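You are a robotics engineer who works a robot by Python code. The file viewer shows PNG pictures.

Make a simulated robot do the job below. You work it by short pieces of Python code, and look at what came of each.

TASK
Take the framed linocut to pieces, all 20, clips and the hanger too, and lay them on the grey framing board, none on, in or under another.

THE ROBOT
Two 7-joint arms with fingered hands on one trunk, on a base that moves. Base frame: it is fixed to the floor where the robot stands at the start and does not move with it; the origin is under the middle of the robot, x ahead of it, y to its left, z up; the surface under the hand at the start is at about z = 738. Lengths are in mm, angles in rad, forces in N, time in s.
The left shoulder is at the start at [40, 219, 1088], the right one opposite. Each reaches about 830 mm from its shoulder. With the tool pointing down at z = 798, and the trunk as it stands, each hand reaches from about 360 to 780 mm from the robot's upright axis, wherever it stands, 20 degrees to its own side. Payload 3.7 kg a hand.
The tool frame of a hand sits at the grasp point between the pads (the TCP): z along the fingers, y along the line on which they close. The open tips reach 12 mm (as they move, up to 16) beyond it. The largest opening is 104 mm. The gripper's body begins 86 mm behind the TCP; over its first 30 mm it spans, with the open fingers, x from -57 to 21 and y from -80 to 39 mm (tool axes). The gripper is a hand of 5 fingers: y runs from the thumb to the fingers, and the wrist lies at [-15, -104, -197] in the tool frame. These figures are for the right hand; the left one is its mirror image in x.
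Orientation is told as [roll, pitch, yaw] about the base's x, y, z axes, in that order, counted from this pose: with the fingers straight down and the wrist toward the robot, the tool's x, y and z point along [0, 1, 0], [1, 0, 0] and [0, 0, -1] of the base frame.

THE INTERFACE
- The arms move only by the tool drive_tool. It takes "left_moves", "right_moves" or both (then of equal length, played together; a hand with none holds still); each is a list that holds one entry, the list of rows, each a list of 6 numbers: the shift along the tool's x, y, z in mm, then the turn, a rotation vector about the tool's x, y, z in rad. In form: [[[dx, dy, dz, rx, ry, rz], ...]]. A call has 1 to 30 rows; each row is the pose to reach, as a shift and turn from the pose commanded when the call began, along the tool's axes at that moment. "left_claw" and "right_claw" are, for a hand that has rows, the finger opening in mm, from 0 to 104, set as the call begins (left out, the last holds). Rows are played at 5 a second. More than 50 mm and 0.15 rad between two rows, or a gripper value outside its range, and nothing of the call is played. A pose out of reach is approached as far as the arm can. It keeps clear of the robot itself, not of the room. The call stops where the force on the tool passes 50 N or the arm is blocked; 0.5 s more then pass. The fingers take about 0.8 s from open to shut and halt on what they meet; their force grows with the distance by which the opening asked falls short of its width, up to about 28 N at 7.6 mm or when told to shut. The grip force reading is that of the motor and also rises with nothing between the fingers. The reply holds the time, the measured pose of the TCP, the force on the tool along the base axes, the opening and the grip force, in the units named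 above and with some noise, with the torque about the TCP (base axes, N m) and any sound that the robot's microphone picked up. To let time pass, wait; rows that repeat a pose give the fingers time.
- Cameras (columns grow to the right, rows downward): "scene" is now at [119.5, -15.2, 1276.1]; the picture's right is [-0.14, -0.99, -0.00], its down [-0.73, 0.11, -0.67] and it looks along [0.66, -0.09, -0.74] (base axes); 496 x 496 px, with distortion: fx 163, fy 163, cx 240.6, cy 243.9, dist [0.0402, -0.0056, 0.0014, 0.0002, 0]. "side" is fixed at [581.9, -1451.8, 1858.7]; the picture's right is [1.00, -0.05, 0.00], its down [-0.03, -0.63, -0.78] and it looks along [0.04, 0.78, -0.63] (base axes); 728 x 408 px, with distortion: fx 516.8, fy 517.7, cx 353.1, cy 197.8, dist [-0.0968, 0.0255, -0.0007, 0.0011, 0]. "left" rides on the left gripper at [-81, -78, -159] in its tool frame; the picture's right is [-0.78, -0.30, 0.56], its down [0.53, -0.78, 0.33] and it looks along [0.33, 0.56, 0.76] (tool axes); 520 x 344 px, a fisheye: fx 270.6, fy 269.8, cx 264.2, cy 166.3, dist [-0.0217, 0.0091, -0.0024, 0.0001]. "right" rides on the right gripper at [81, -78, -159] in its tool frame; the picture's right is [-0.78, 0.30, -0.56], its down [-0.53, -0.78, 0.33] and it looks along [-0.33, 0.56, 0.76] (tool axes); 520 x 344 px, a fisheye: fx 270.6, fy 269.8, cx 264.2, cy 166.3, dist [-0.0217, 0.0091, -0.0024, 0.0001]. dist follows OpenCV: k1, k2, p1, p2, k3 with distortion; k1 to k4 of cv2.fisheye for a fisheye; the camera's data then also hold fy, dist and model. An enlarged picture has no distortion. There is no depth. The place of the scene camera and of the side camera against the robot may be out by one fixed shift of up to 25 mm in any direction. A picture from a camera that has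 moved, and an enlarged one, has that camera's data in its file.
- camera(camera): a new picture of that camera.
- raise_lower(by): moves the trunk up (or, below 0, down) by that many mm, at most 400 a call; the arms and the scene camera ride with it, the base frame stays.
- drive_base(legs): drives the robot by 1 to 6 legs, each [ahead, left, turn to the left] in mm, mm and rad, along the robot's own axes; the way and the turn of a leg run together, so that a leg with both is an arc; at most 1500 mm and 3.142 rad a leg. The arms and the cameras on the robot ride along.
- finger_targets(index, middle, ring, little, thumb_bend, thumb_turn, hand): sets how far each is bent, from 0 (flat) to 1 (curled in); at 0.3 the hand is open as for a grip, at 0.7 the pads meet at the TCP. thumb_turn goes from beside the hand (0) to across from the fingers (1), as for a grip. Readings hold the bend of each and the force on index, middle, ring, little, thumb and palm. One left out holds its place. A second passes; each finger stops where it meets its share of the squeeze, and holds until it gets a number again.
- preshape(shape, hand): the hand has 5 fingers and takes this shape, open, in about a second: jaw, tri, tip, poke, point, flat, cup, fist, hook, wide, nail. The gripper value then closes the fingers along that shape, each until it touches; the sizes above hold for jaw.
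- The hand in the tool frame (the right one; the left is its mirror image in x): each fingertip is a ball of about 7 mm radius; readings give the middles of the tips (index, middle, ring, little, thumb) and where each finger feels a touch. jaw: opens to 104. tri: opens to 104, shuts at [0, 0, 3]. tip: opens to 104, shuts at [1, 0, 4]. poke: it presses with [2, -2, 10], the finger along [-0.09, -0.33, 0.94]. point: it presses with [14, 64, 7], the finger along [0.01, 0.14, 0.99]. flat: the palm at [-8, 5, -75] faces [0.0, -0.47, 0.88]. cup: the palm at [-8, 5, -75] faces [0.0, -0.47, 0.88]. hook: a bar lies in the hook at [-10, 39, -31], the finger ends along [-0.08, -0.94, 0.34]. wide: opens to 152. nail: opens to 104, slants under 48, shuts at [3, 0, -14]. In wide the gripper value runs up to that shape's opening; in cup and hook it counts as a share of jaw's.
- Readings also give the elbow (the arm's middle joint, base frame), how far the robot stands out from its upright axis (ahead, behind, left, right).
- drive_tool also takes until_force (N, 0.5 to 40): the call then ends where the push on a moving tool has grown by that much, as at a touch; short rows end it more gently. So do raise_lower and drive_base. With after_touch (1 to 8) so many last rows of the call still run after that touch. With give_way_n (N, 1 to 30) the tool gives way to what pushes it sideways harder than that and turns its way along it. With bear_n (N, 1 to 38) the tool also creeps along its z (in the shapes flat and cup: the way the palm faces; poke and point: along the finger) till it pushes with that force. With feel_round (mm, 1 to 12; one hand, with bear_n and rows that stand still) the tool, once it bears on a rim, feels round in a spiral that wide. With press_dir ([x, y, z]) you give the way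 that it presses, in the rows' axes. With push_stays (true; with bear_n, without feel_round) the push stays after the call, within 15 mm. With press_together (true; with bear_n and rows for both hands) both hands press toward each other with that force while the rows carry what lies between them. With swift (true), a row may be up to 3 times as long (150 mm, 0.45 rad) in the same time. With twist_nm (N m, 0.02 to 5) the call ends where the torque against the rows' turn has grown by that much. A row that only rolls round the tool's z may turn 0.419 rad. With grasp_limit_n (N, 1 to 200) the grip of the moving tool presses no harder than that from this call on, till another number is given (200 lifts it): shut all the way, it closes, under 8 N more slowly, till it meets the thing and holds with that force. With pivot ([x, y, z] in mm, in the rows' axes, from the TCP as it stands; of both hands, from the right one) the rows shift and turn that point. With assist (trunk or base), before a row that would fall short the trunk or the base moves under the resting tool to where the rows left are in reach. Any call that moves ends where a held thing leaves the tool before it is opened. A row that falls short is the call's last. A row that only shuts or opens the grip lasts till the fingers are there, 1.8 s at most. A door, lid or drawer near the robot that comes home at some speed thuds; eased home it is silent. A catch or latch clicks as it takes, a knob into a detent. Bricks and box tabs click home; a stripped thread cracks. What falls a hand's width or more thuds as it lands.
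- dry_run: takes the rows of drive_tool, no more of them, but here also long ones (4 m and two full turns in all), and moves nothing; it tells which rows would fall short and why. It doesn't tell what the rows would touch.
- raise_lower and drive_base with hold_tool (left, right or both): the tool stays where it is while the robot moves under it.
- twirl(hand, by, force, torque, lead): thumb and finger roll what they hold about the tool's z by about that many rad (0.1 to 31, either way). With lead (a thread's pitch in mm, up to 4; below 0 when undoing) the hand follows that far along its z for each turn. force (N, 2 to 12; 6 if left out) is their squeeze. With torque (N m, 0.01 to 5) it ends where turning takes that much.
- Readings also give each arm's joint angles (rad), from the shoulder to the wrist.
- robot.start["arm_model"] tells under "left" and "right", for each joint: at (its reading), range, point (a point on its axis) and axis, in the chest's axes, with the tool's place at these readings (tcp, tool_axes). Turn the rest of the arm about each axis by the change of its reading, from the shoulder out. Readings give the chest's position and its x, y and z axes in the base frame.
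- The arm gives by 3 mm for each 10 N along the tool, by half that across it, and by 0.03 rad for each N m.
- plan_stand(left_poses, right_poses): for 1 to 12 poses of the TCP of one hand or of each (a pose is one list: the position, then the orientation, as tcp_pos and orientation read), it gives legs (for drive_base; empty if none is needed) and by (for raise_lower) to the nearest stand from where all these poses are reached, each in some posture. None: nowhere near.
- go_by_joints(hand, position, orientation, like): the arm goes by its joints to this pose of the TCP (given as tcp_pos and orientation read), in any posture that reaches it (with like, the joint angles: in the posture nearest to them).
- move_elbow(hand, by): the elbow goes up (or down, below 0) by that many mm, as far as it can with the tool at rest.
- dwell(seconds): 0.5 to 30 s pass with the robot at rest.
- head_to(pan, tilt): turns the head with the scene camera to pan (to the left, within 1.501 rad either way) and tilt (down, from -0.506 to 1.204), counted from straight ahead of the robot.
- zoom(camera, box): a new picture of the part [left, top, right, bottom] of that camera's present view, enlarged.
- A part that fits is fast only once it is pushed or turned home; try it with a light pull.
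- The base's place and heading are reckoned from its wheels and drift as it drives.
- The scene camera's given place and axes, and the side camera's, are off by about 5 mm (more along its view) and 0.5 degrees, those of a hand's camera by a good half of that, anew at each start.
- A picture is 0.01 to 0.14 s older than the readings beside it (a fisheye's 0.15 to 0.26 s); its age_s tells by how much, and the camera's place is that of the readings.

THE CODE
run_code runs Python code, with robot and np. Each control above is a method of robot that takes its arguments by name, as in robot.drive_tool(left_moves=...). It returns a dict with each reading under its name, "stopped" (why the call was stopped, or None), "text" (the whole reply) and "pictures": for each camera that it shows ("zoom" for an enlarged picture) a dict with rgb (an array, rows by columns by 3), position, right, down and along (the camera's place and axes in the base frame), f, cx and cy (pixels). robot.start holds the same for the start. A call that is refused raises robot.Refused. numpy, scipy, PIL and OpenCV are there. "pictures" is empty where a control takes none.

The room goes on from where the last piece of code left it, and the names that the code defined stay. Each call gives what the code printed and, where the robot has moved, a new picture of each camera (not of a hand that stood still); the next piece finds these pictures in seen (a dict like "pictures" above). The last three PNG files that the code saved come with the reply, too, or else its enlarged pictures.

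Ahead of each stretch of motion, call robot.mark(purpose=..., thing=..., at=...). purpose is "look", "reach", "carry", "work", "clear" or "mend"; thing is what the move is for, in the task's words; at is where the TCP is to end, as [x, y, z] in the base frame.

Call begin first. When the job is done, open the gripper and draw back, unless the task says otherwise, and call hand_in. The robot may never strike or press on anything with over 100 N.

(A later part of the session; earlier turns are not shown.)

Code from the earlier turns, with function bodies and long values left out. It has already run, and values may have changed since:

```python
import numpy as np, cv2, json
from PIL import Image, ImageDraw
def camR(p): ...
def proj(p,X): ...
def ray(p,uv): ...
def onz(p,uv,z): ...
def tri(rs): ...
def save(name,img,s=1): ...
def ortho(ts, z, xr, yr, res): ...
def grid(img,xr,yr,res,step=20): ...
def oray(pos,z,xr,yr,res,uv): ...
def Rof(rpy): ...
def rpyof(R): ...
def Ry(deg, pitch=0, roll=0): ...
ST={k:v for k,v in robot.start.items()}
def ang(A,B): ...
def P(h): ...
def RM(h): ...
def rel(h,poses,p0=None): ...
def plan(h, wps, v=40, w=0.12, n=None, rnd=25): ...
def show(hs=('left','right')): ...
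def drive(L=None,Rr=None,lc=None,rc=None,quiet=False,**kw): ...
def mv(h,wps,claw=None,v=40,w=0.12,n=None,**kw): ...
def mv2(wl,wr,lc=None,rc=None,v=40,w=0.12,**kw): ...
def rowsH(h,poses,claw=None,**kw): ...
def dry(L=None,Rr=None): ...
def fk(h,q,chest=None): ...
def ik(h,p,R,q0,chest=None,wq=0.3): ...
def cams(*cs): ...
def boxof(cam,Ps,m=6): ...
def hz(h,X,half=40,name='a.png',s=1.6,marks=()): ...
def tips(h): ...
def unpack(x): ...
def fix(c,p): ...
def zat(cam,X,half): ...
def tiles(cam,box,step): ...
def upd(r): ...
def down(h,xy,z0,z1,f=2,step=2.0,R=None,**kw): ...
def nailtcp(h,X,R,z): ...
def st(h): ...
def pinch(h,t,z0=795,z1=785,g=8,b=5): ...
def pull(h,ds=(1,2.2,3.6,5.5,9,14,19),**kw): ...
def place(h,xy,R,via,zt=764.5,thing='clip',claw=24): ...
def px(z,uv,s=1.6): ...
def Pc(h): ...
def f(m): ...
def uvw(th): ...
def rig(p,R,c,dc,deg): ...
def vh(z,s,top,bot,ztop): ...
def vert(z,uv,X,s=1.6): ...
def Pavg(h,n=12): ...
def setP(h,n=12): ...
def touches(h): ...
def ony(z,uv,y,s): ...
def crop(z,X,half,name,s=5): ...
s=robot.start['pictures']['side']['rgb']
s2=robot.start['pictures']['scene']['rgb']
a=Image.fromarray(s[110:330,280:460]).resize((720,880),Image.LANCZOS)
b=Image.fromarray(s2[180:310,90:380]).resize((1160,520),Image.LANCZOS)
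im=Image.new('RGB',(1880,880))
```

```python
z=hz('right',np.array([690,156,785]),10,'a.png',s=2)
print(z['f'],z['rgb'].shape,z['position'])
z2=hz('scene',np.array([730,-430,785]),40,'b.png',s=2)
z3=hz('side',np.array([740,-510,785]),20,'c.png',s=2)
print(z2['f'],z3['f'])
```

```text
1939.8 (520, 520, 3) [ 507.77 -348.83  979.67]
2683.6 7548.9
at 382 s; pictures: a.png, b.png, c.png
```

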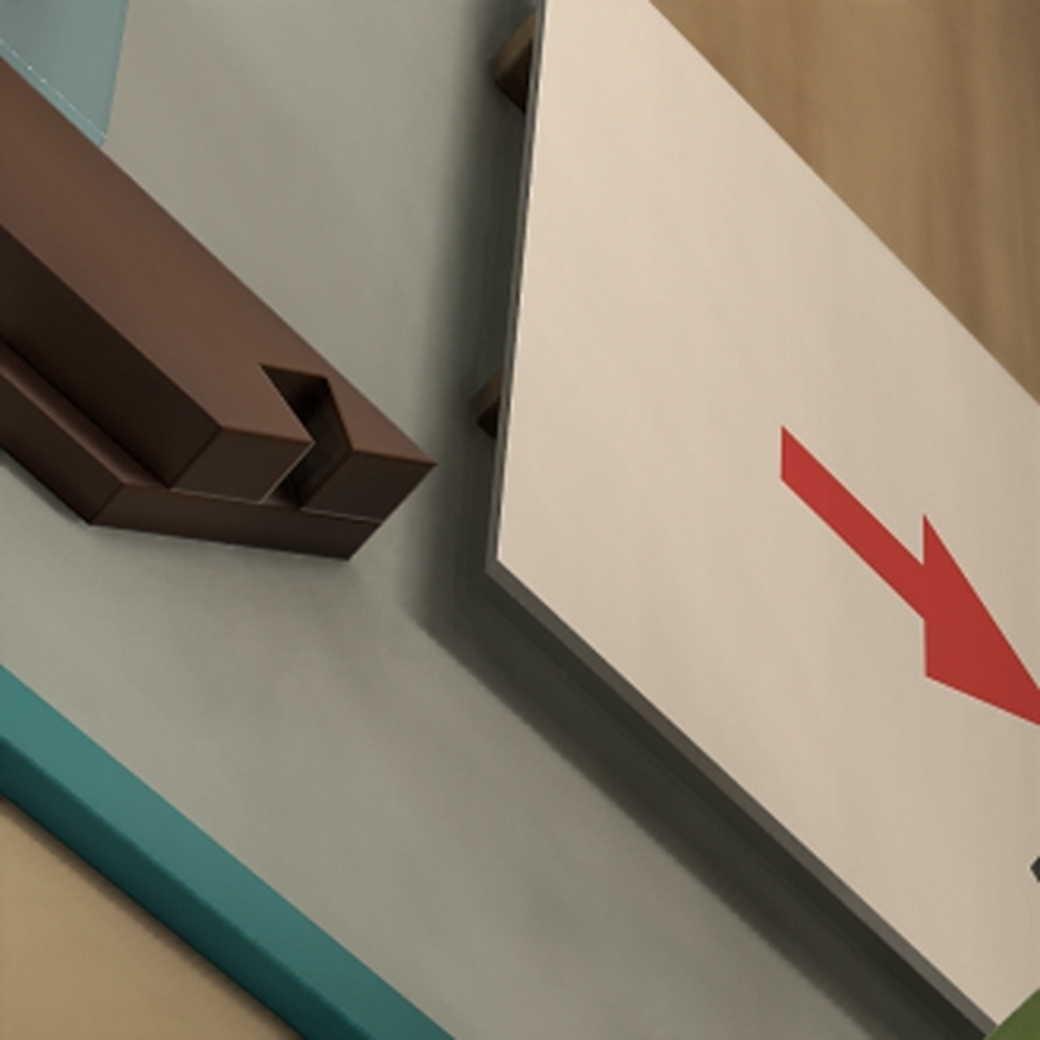

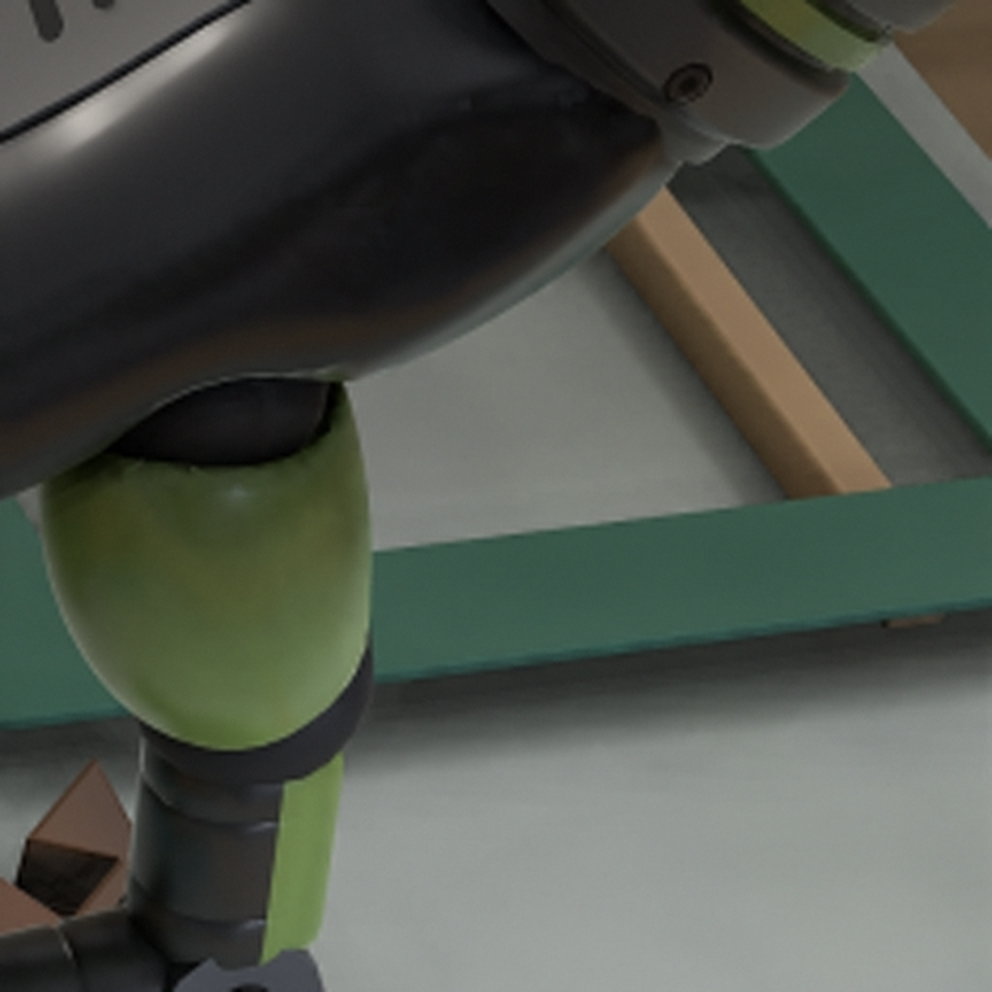

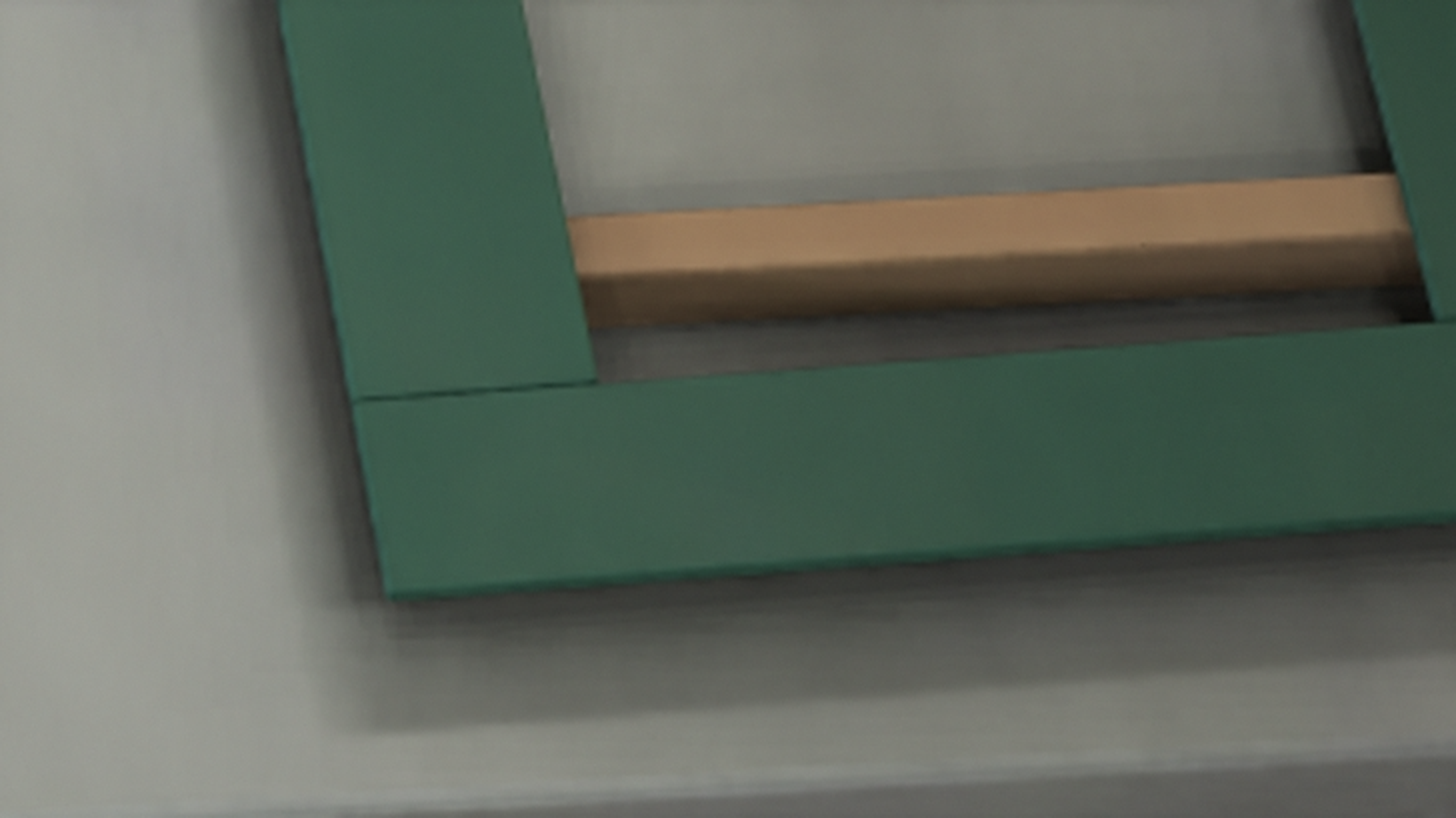

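```python
print({k:v for k,v in robot.start.items() if 'tcp' in k or 'orient' in k})
a=np.radians(1.3); ex_=np.array([np.cos(a),np.sin(a),0]); ey_=np.array([-np.sin(a),np.cos(a),0])
c=np.array([506.5,-97.5,798.3])
mk=[c-16*ex_+122*ey_,c-16*ex_-122*ey_,c+16*ex_+90*ey_,c+16*ex_-90*ey_,c]
hz('scene',c,130,'a.png',s=2,marks=mk)
hz('right',c,120,'b.png',s=2,marks=mk)
```

```text
{'left_tcp_pos': [492.7, 79.6, 999.3], 'left_orientation': [0.001, 0.001, -0.002], 'right_tcp_pos': [404.8, -281.5, 1065.0], 'right_orientation': [0.0, 0.002, 0.001]}
at 382 s; pictures: a.png, b.png
```

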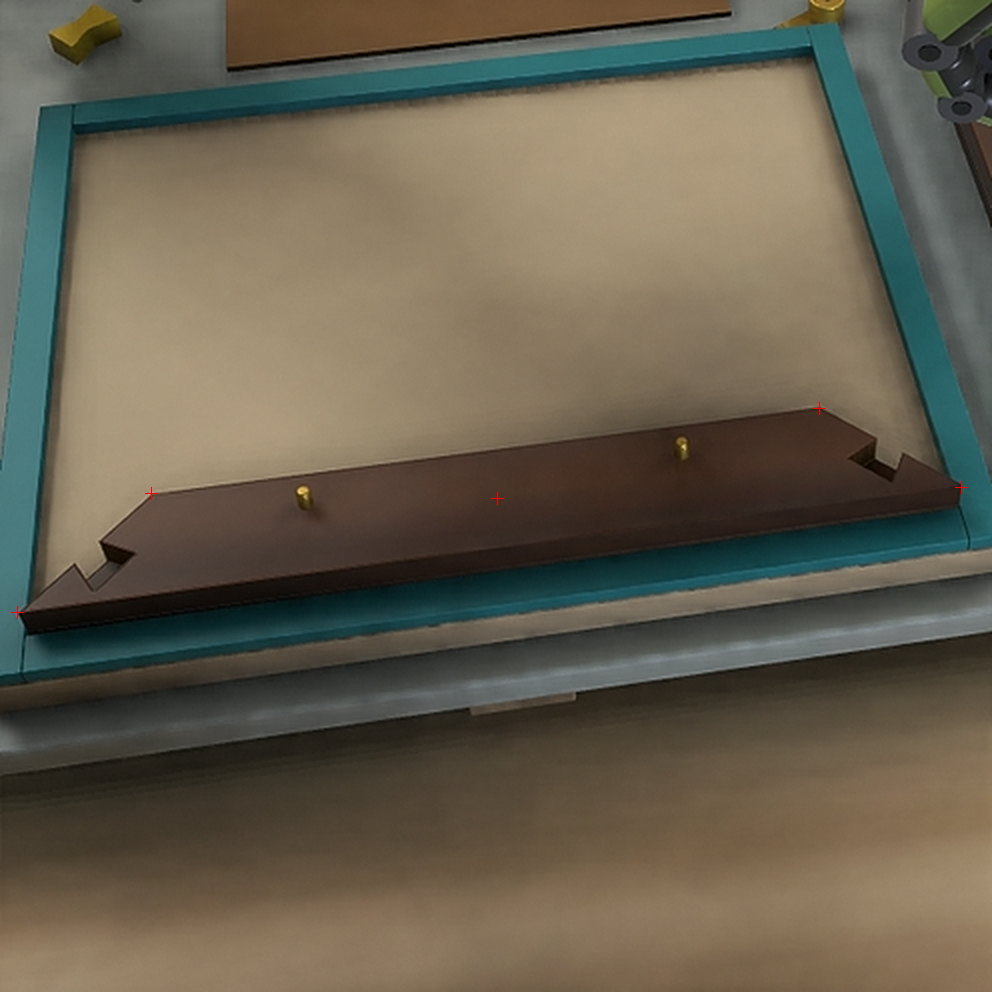

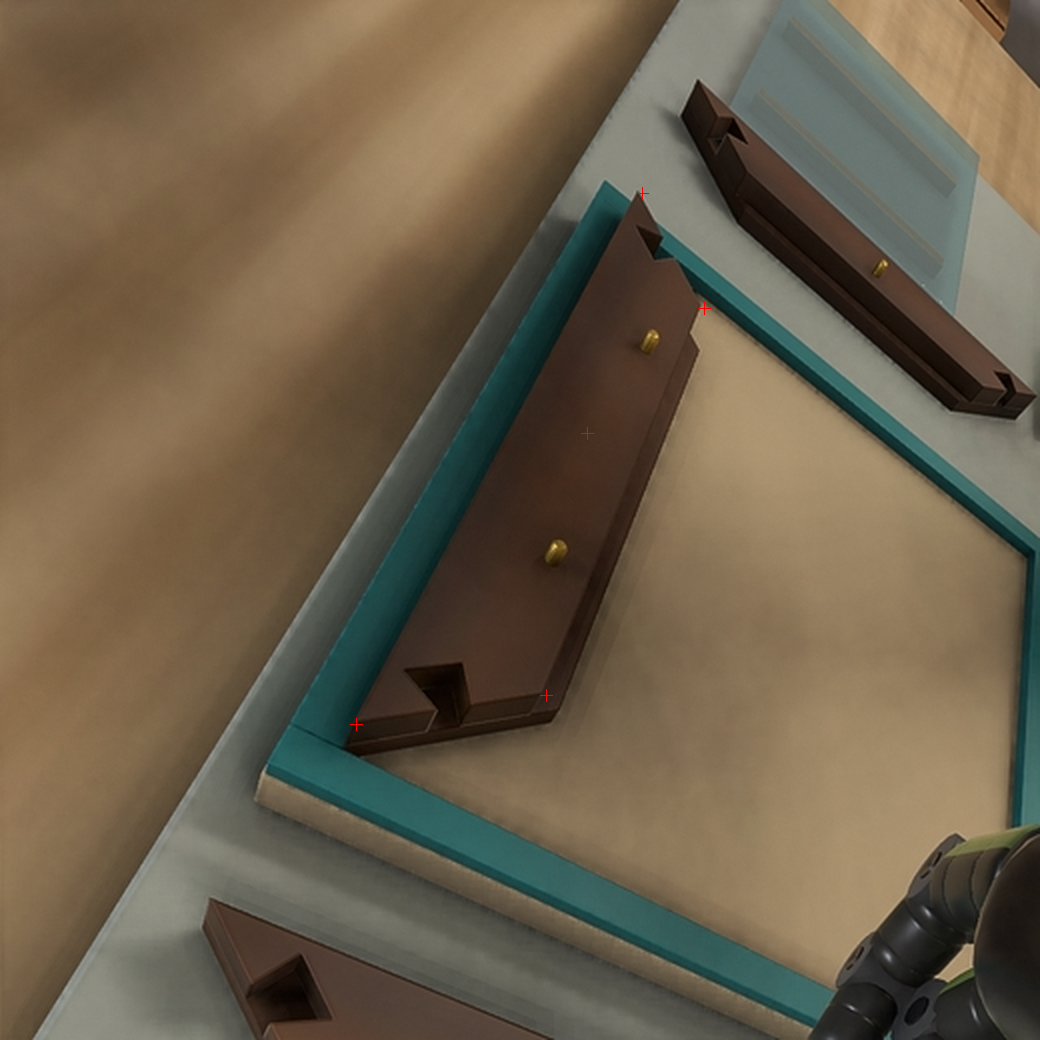

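```python
print(tips('right')); print(P('right'),Pc('right') if callable(Pc) else Pc)
X=P('right')+[0,0,15]
zs=hz('scene',X,55,'a.png',s=2)
zr=hz('right',X,60,'b.png',s=2)
zl=hz('side',X,60,'c.png',s=1.6)
```

```text
[[ 602.02 -257.42  830.35]
 [ 608.68 -289.23  863.72]
 [ 624.58 -294.33  871.49]
 [ 635.41 -296.7   878.41]
 [ 594.71 -310.12  831.08]]
[ 600.5 -284.   816.1] [ 599.09 -284.4   819.63]
at 382 s; pictures: a.png, b.png, c.png
```

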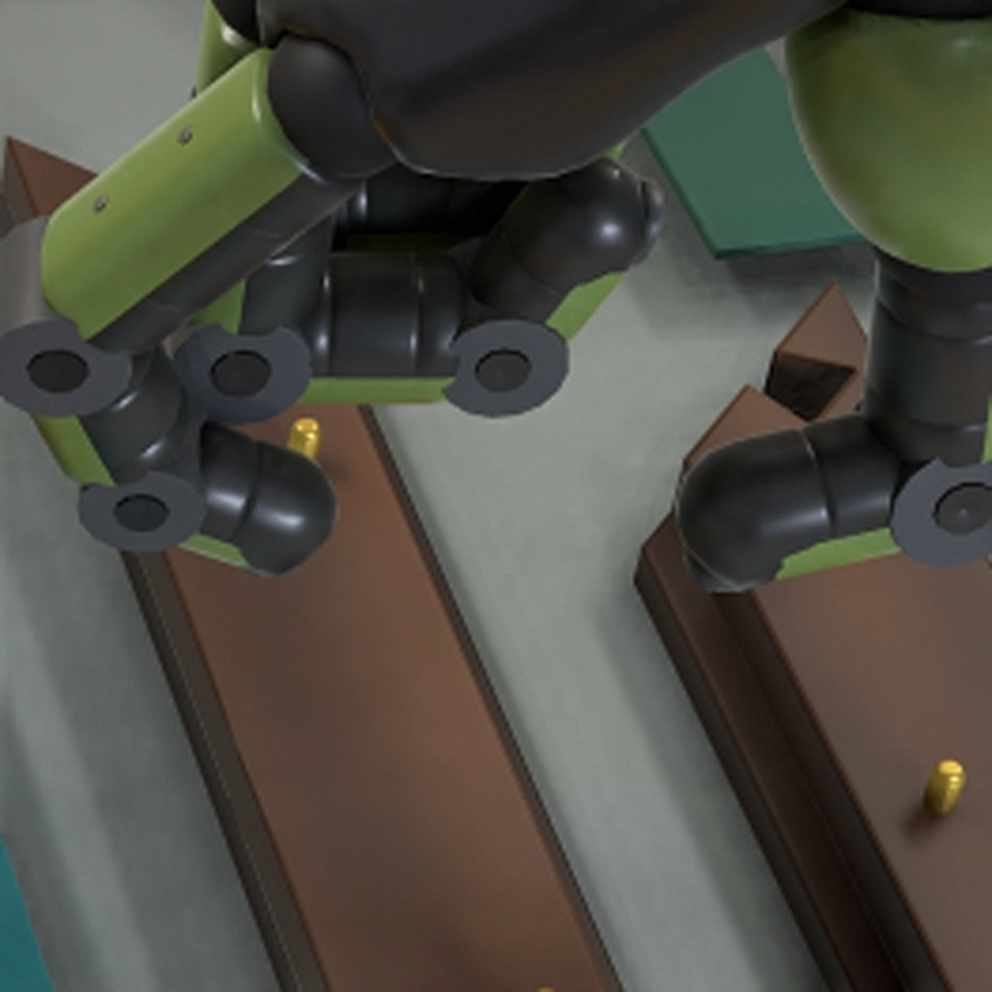

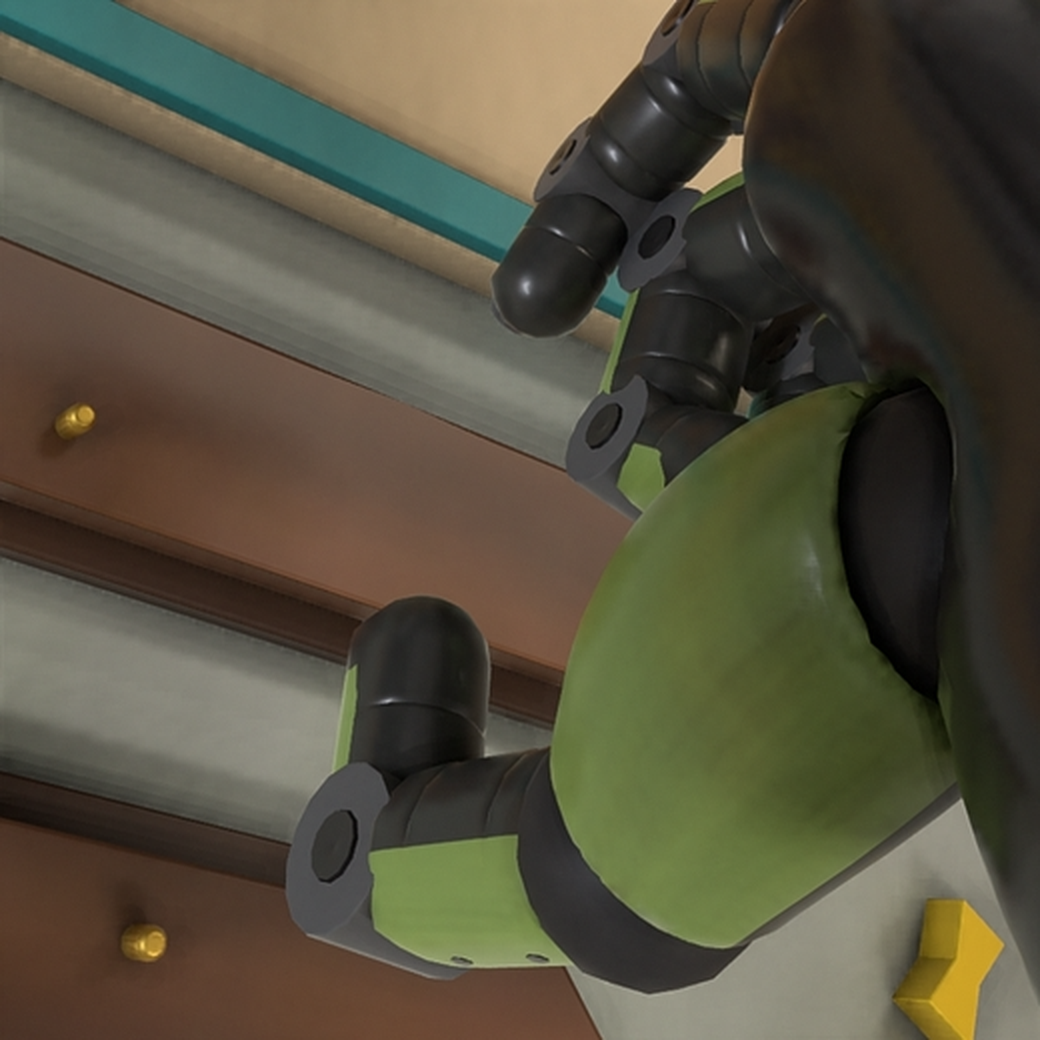

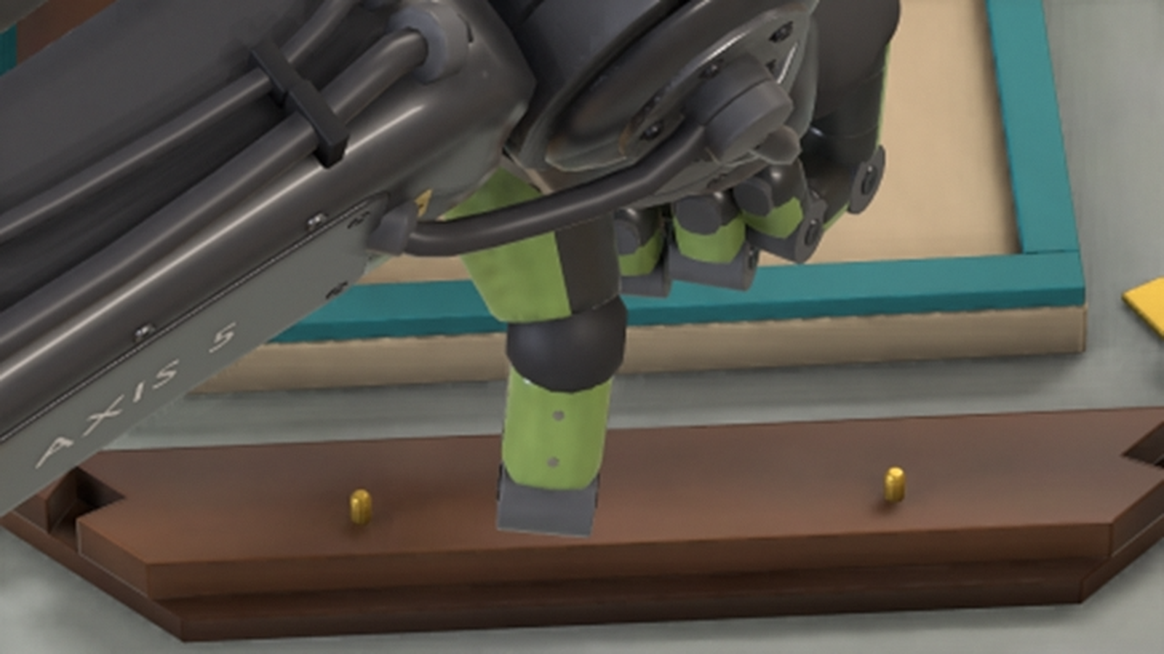

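```python
def T2(a,b): 
    X,e=tri([ray(zs,(np.array(a)+.5)/2-.5),ray(zr,(np.array(b)+.5)/2-.5)]); return X,e
for n,a_,b_ in [('thumb IP',(966,510),(333,845)),('index DIP',(141,512),(563,157)),('index PIP',(58,370),(675,15)),('thumb ball',(745,512),(420,665)),('index ball',(275,512),(545,285))]:
    X,e=T2(a_,b_); print(n,X.round(1),np.round(e,1),'tool',(RM('right').T@(X-P('right'))).round(1))
print(np.array(ST['right_fingertips']).round(1))
print(np.array(ST['left_fingertips']).round(1))
```

```text
thumb IP [ 583.2 -331.   838.9] [0.3 0.3] tool [ 10.7 -48.9 -23. ]
index DIP [ 597.2 -240.5  836.9] [0.5 0.5] tool [  9.5  42.7 -20.5]
index PIP [ 596.4 -228.8  859.3] [0.7 0.7] tool [ 12.1  54.3 -42.9]
thumb ball [ 592.7 -309.9  832.7] [0.3 0.3] tool [  4.2 -26.7 -16.7]
index ball [ 600.6 -257.3  832.1] [0.2 0.2] tool [  3.7  26.5 -15.9]
[[  2.3  26.6 -14.1]
 [ -8.5  -3.8 -47.7]
 [-24.9  -6.6 -55.6]
 [-35.9  -7.4 -62.6]
 [  2.2 -26.6 -15.1]]
[[ -2.1  18.8 -13.6]
 [  8.7  -3.7 -47.5]
 [ 25.4  -7.2 -55.2]
 [ 36.1  -8.4 -62.3]
 [ -2.1 -20.1 -14.6]]
at 382 s; pictures: none, as the robot has not moved
```

```python
Rg=Ry(1.3); Rp=Ry(-88.7)
print(dry(L=[([507,-95.5,812],Rg),([507,-95.5,784],Rg),([560,0,815],Ry(-45)),([593,78,800],Rp),([593,78,775],Rp)],Rr=[([540,-380,900],Ry(0))]*5))
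robot.mark(purpose='reach',thing='near long rail',at=[507,-95.5,784])
r=mv2([([700,8,826],Ry(38)),([530,-85,826],Ry(4)),([507,-95.5,806],Rg)],[([590,-300,850],Ry(70)),([540,-380,900],Ry(0))],lc=44,rc=60,v=40,quiet=True)
print(r['stopped']); show('left'); show('right')
print(tips('left').round(1))
hz('left',np.array([507,-95.5,798]),50,'a.png',marks=[c,c-16*ex_,c+16*ex_])
hz('left',np.array([620,170,783]),40,'b.png',s=2)
hz('right',np.array([740,-360,783]),50,'c.png',s=2)
```

```text
every row is in reach
left fingertips at the last pose, as now bent (base frame): [[591.0, 61.0, 790.0], [603.0, 84.0, 823.0], [619.0, 87.0, 832.0], [630.0, 88.0, 838.0], [591.0, 100.0, 791.0]]
right fingertips at the last pose, as now bent (base frame): [[566.0, -378.0, 914.0], [536.0, -390.0, 949.0], [533.0, -406.0, 956.0], [532.0, -417.0, 962.0], [512.0, -378.0, 916.0]]
None
  left p [504.8 -94.1 806.8] rpy° [0.3 0.5 0.5] F [0.0, 0.5, -0.1] open 43.6 grip 0.0 ff [0.0, 0.0, 0.0, 0.0, 0.0, 0.0]
  right p [ 539.  -381.6  901.5] rpy° [ 0.3  0.3 -0.2] F [0.1, 0.0, 0.6] open 59.9 grip 0.1 ff [0.1, 0.1, 0.0, 0.0, 0.0, 0.0]
[[533.7 -95.7 820.6]
 [501.5 -85.7 854.4]
 [497.9 -69.  862.2]
 [496.7 -58.4 869.4]
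 [475.2 -95.9 822.3]]
at 385 s; pictures: scene, right, left, side, a.png, b.png, c.png
```

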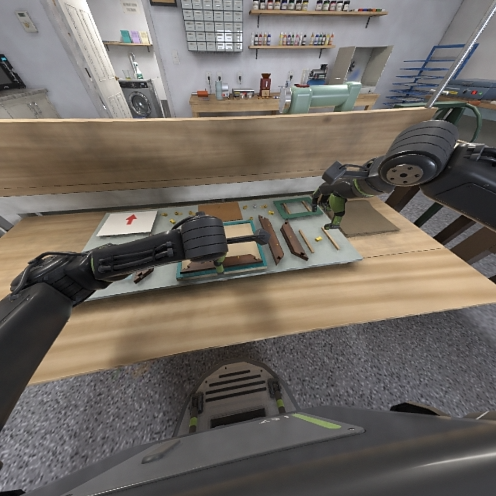

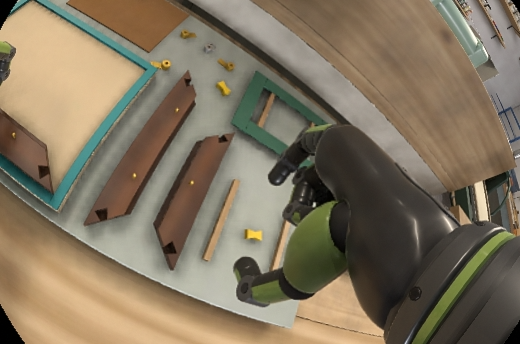

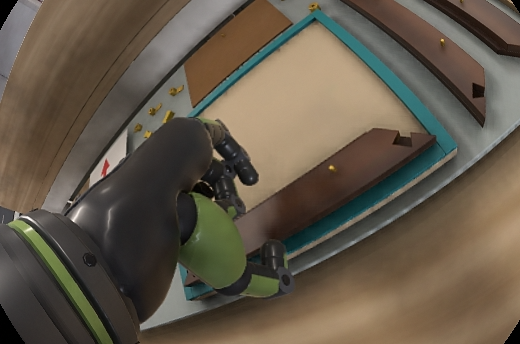

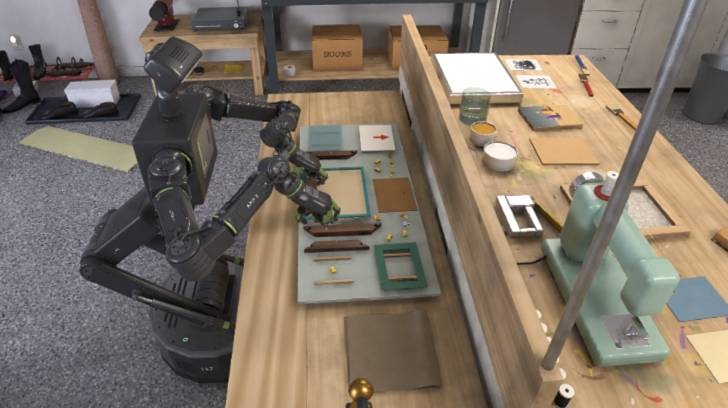

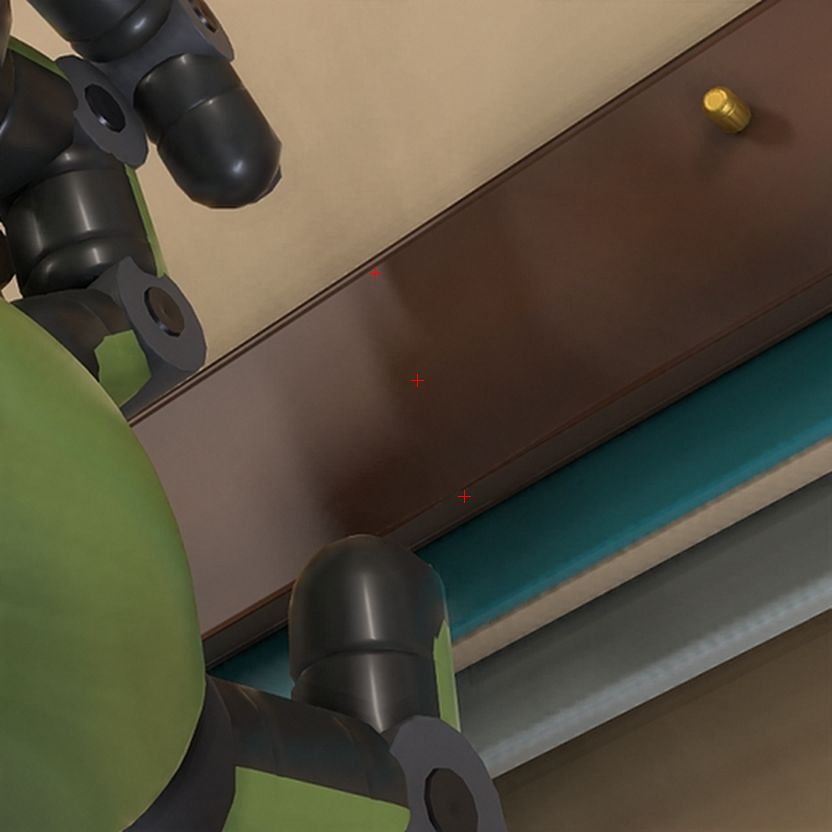

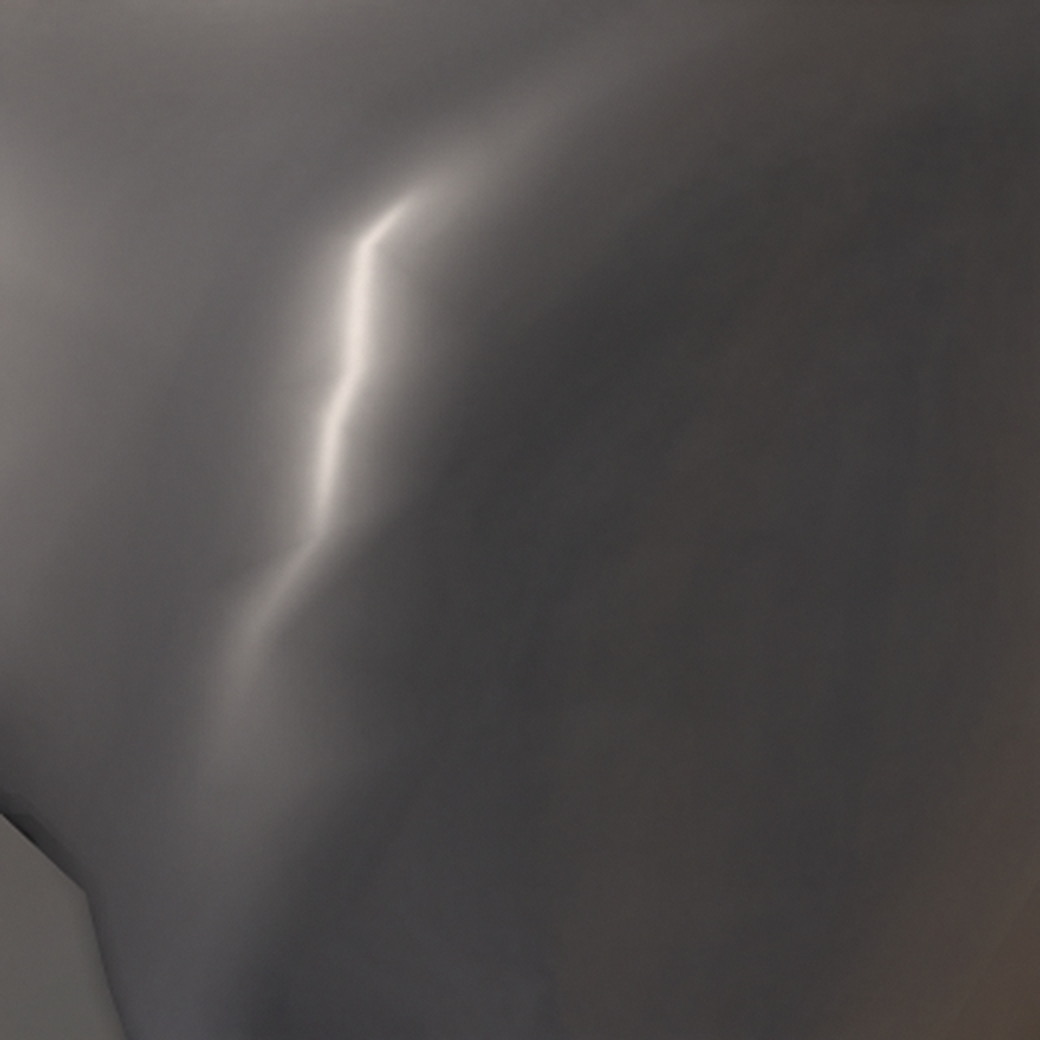

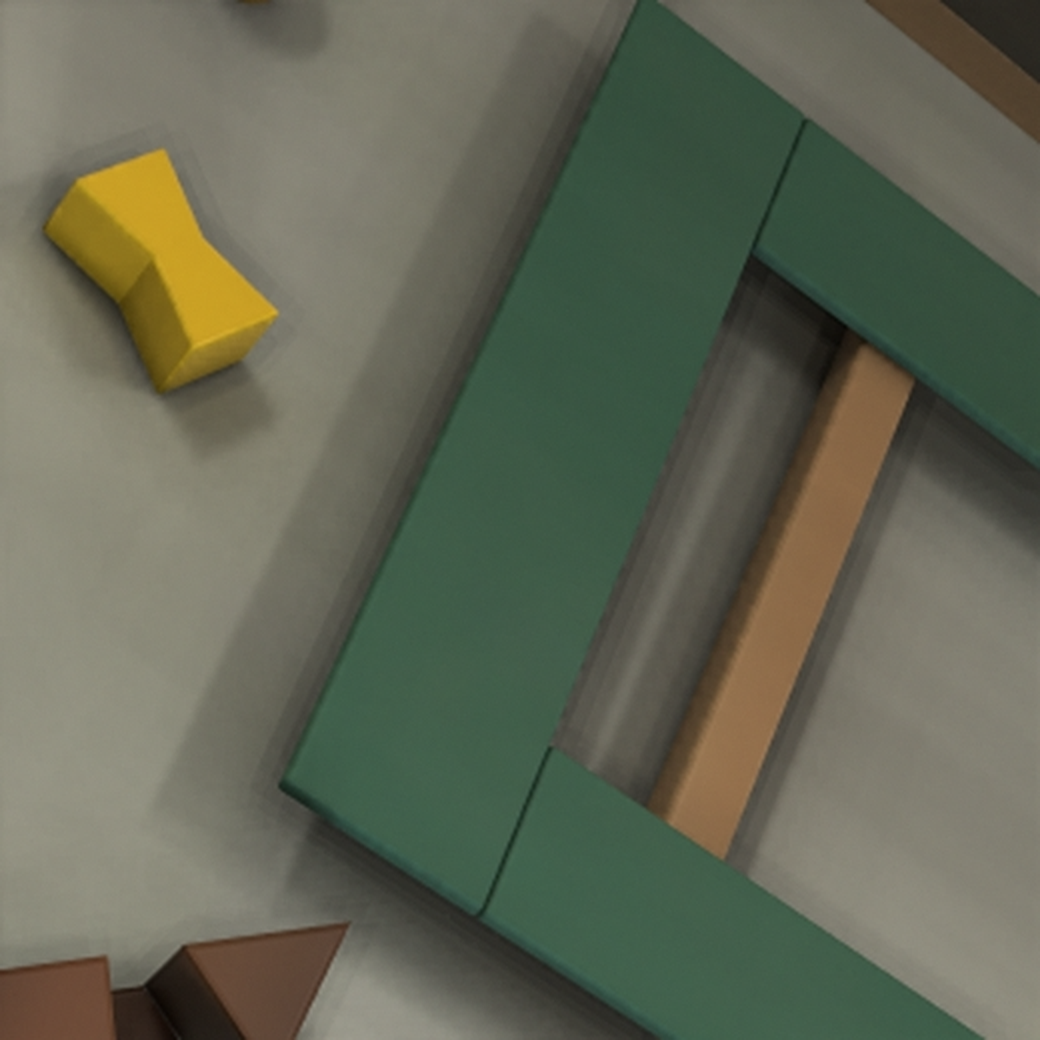

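```python
xy=(507.5,-95.5)
r=down('left',xy,790,782,f=2,R=Rg,quiet=True); print(r['stopped']); show('left')
p=P('left'); p=np.array([xy[0],xy[1],max(p[2],783.3)])
r=rowsH('left',[(p,Rg)]*3,claw=12,grasp_limit_n=20,quiet=True); show('left'); touches('left')
if 24<ST['left_opening']<36:
    robot.mark(purpose='carry',thing='near long rail',at=[593,78,776.5])
    r=rowsH('left',[(p+[0,0,2],None),(p+[0.5,0,7],None),(p+[2,1,15],None),(p+[6,4,26],None)],quiet=True); print(r['stopped']); show('left'); touches('left')
hz('scene',np.array([520,-97,800]),150,'a.png')
hz('right',np.array([510,-130,800]),110,'b.png')
```

```text
None
  left p [509.3 -92.8 782.2] rpy° [0.3 0.5 0.5] F [-0.7, 0.4, 0.1] open 43.6 grip 0.1 ff [0.0, 0.0, 0.0, 0.0, 0.0, 0.0]
  left p [507.3 -95.3 782.9] rpy° [0.4 0.6 0.8] F [0.8, 3.1, 0.4] open 28.3 grip 20.5 ff [16.1, 0.0, 0.0, 0.0, 14.2, 0.0]
    0 off [-5.2  3.3 -4.8] at [523.6 -94.9 792.4] N 16.1
    4 off [ 6.5  2.6 -5.2] at [491.3 -94.7 793.2] N 14.2
None
  left p [513.3 -93.7 809.3] rpy° [0.3 0.6 0.4] F [-0.2, -0.3, -0.4] open 26.3 grip 19.8 ff [17.1, 0.1, 0.0, 0.1, 17.1, 0.0]
    0 off [-4.5  3.2 -3.4] at [529.1 -92.2 819.2] N 17.1
    4 off [ 5.1  2.5 -6.6] at [496.4 -93.9 818.3] N 17.1
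at 390 s; pictures: scene, left, side, a.png, b.png
```

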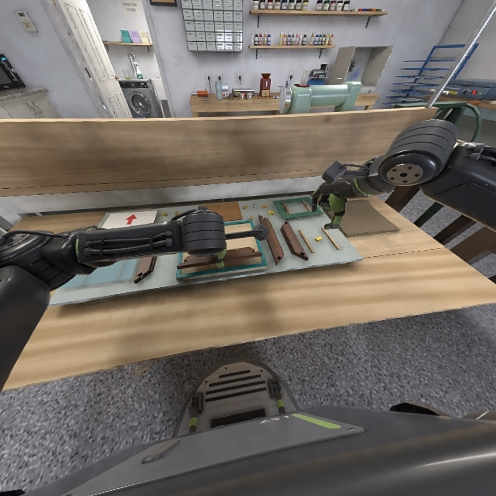

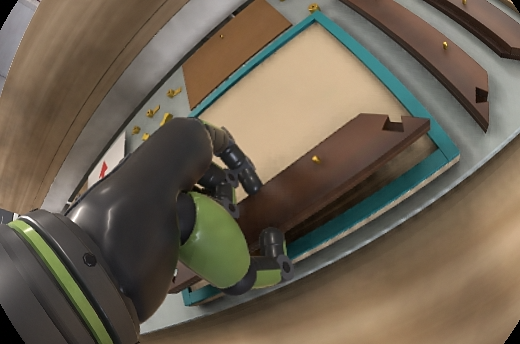

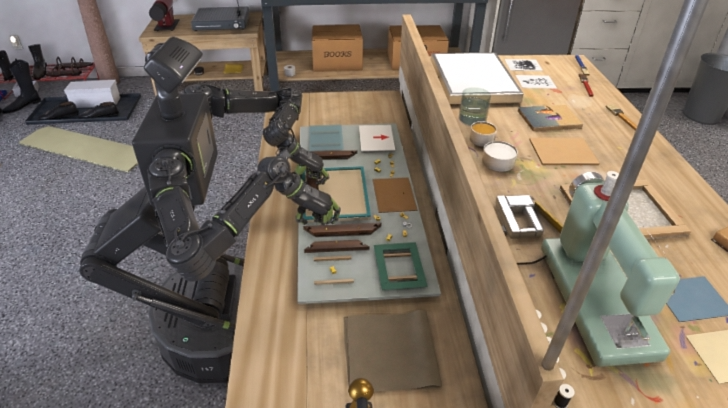

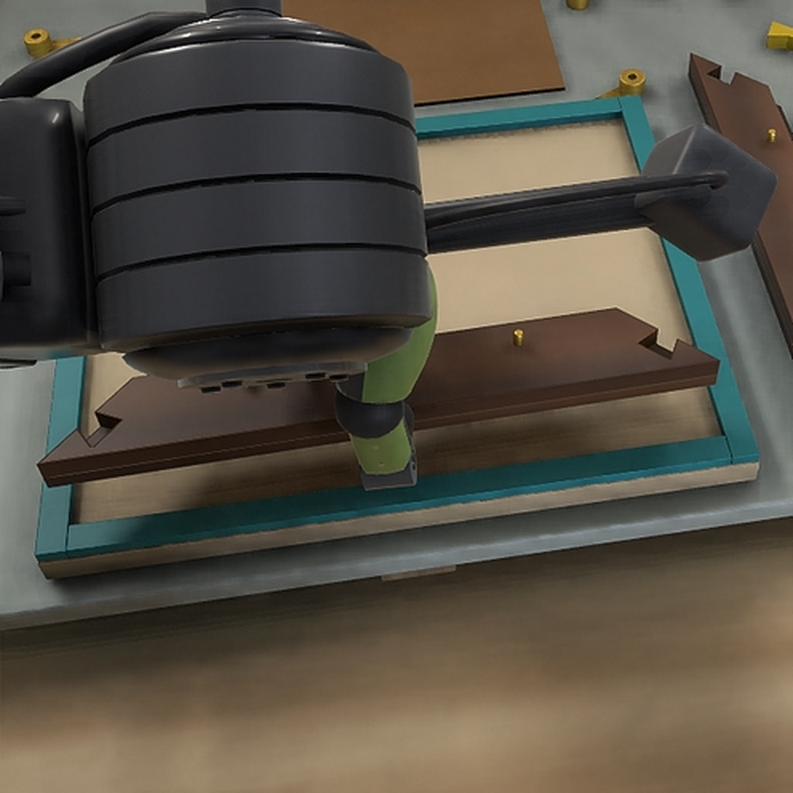

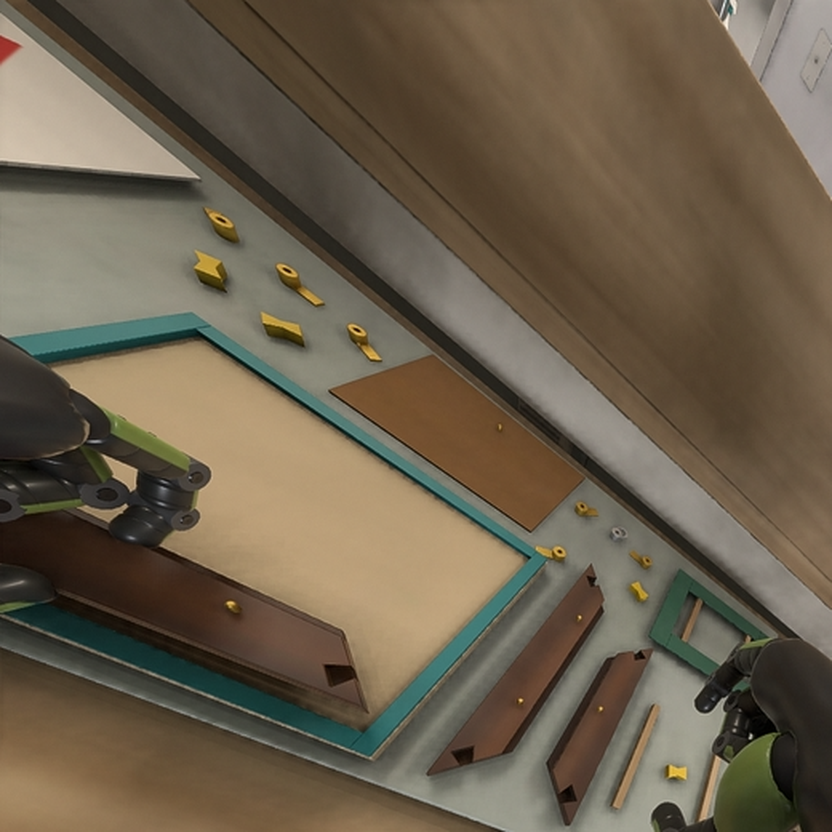

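```python
r=mv('left',[([560,-10,812],Ry(-50)),([593,72,808],Ry(-86)),([594,78,796],Rp)],v=35,w=0.11,quiet=True); print(r['stopped']); show('left'); touches('left')
zs=hz('scene',np.array([594,78,790]),150,'a.png',s=2)
zl=hz('left',np.array([580,70,790]),110,'b.png',s=2)
zd=hz('side',np.array([594,78,790]),130,'c.png',s=2)
```

```text
None
  left p [594.2  77.5 796.1] rpy° [ -0.9   0.2 -89.6] F [0.8, -1.2, -0.7] open 26.3 grip 20.0 ff [16.7, 0.0, 0.1, 0.0, 16.6, 0.1]
    0 off [ 2.6  5.8 -4.1] at [595.3  63.2 805.4] N 16.7
    4 off [ 3.1 -5.9 -7.2] at [595.   93.8 804.5] N 16.6
at 393 s; pictures: scene, left, side, a.png, b.png, c.png
```

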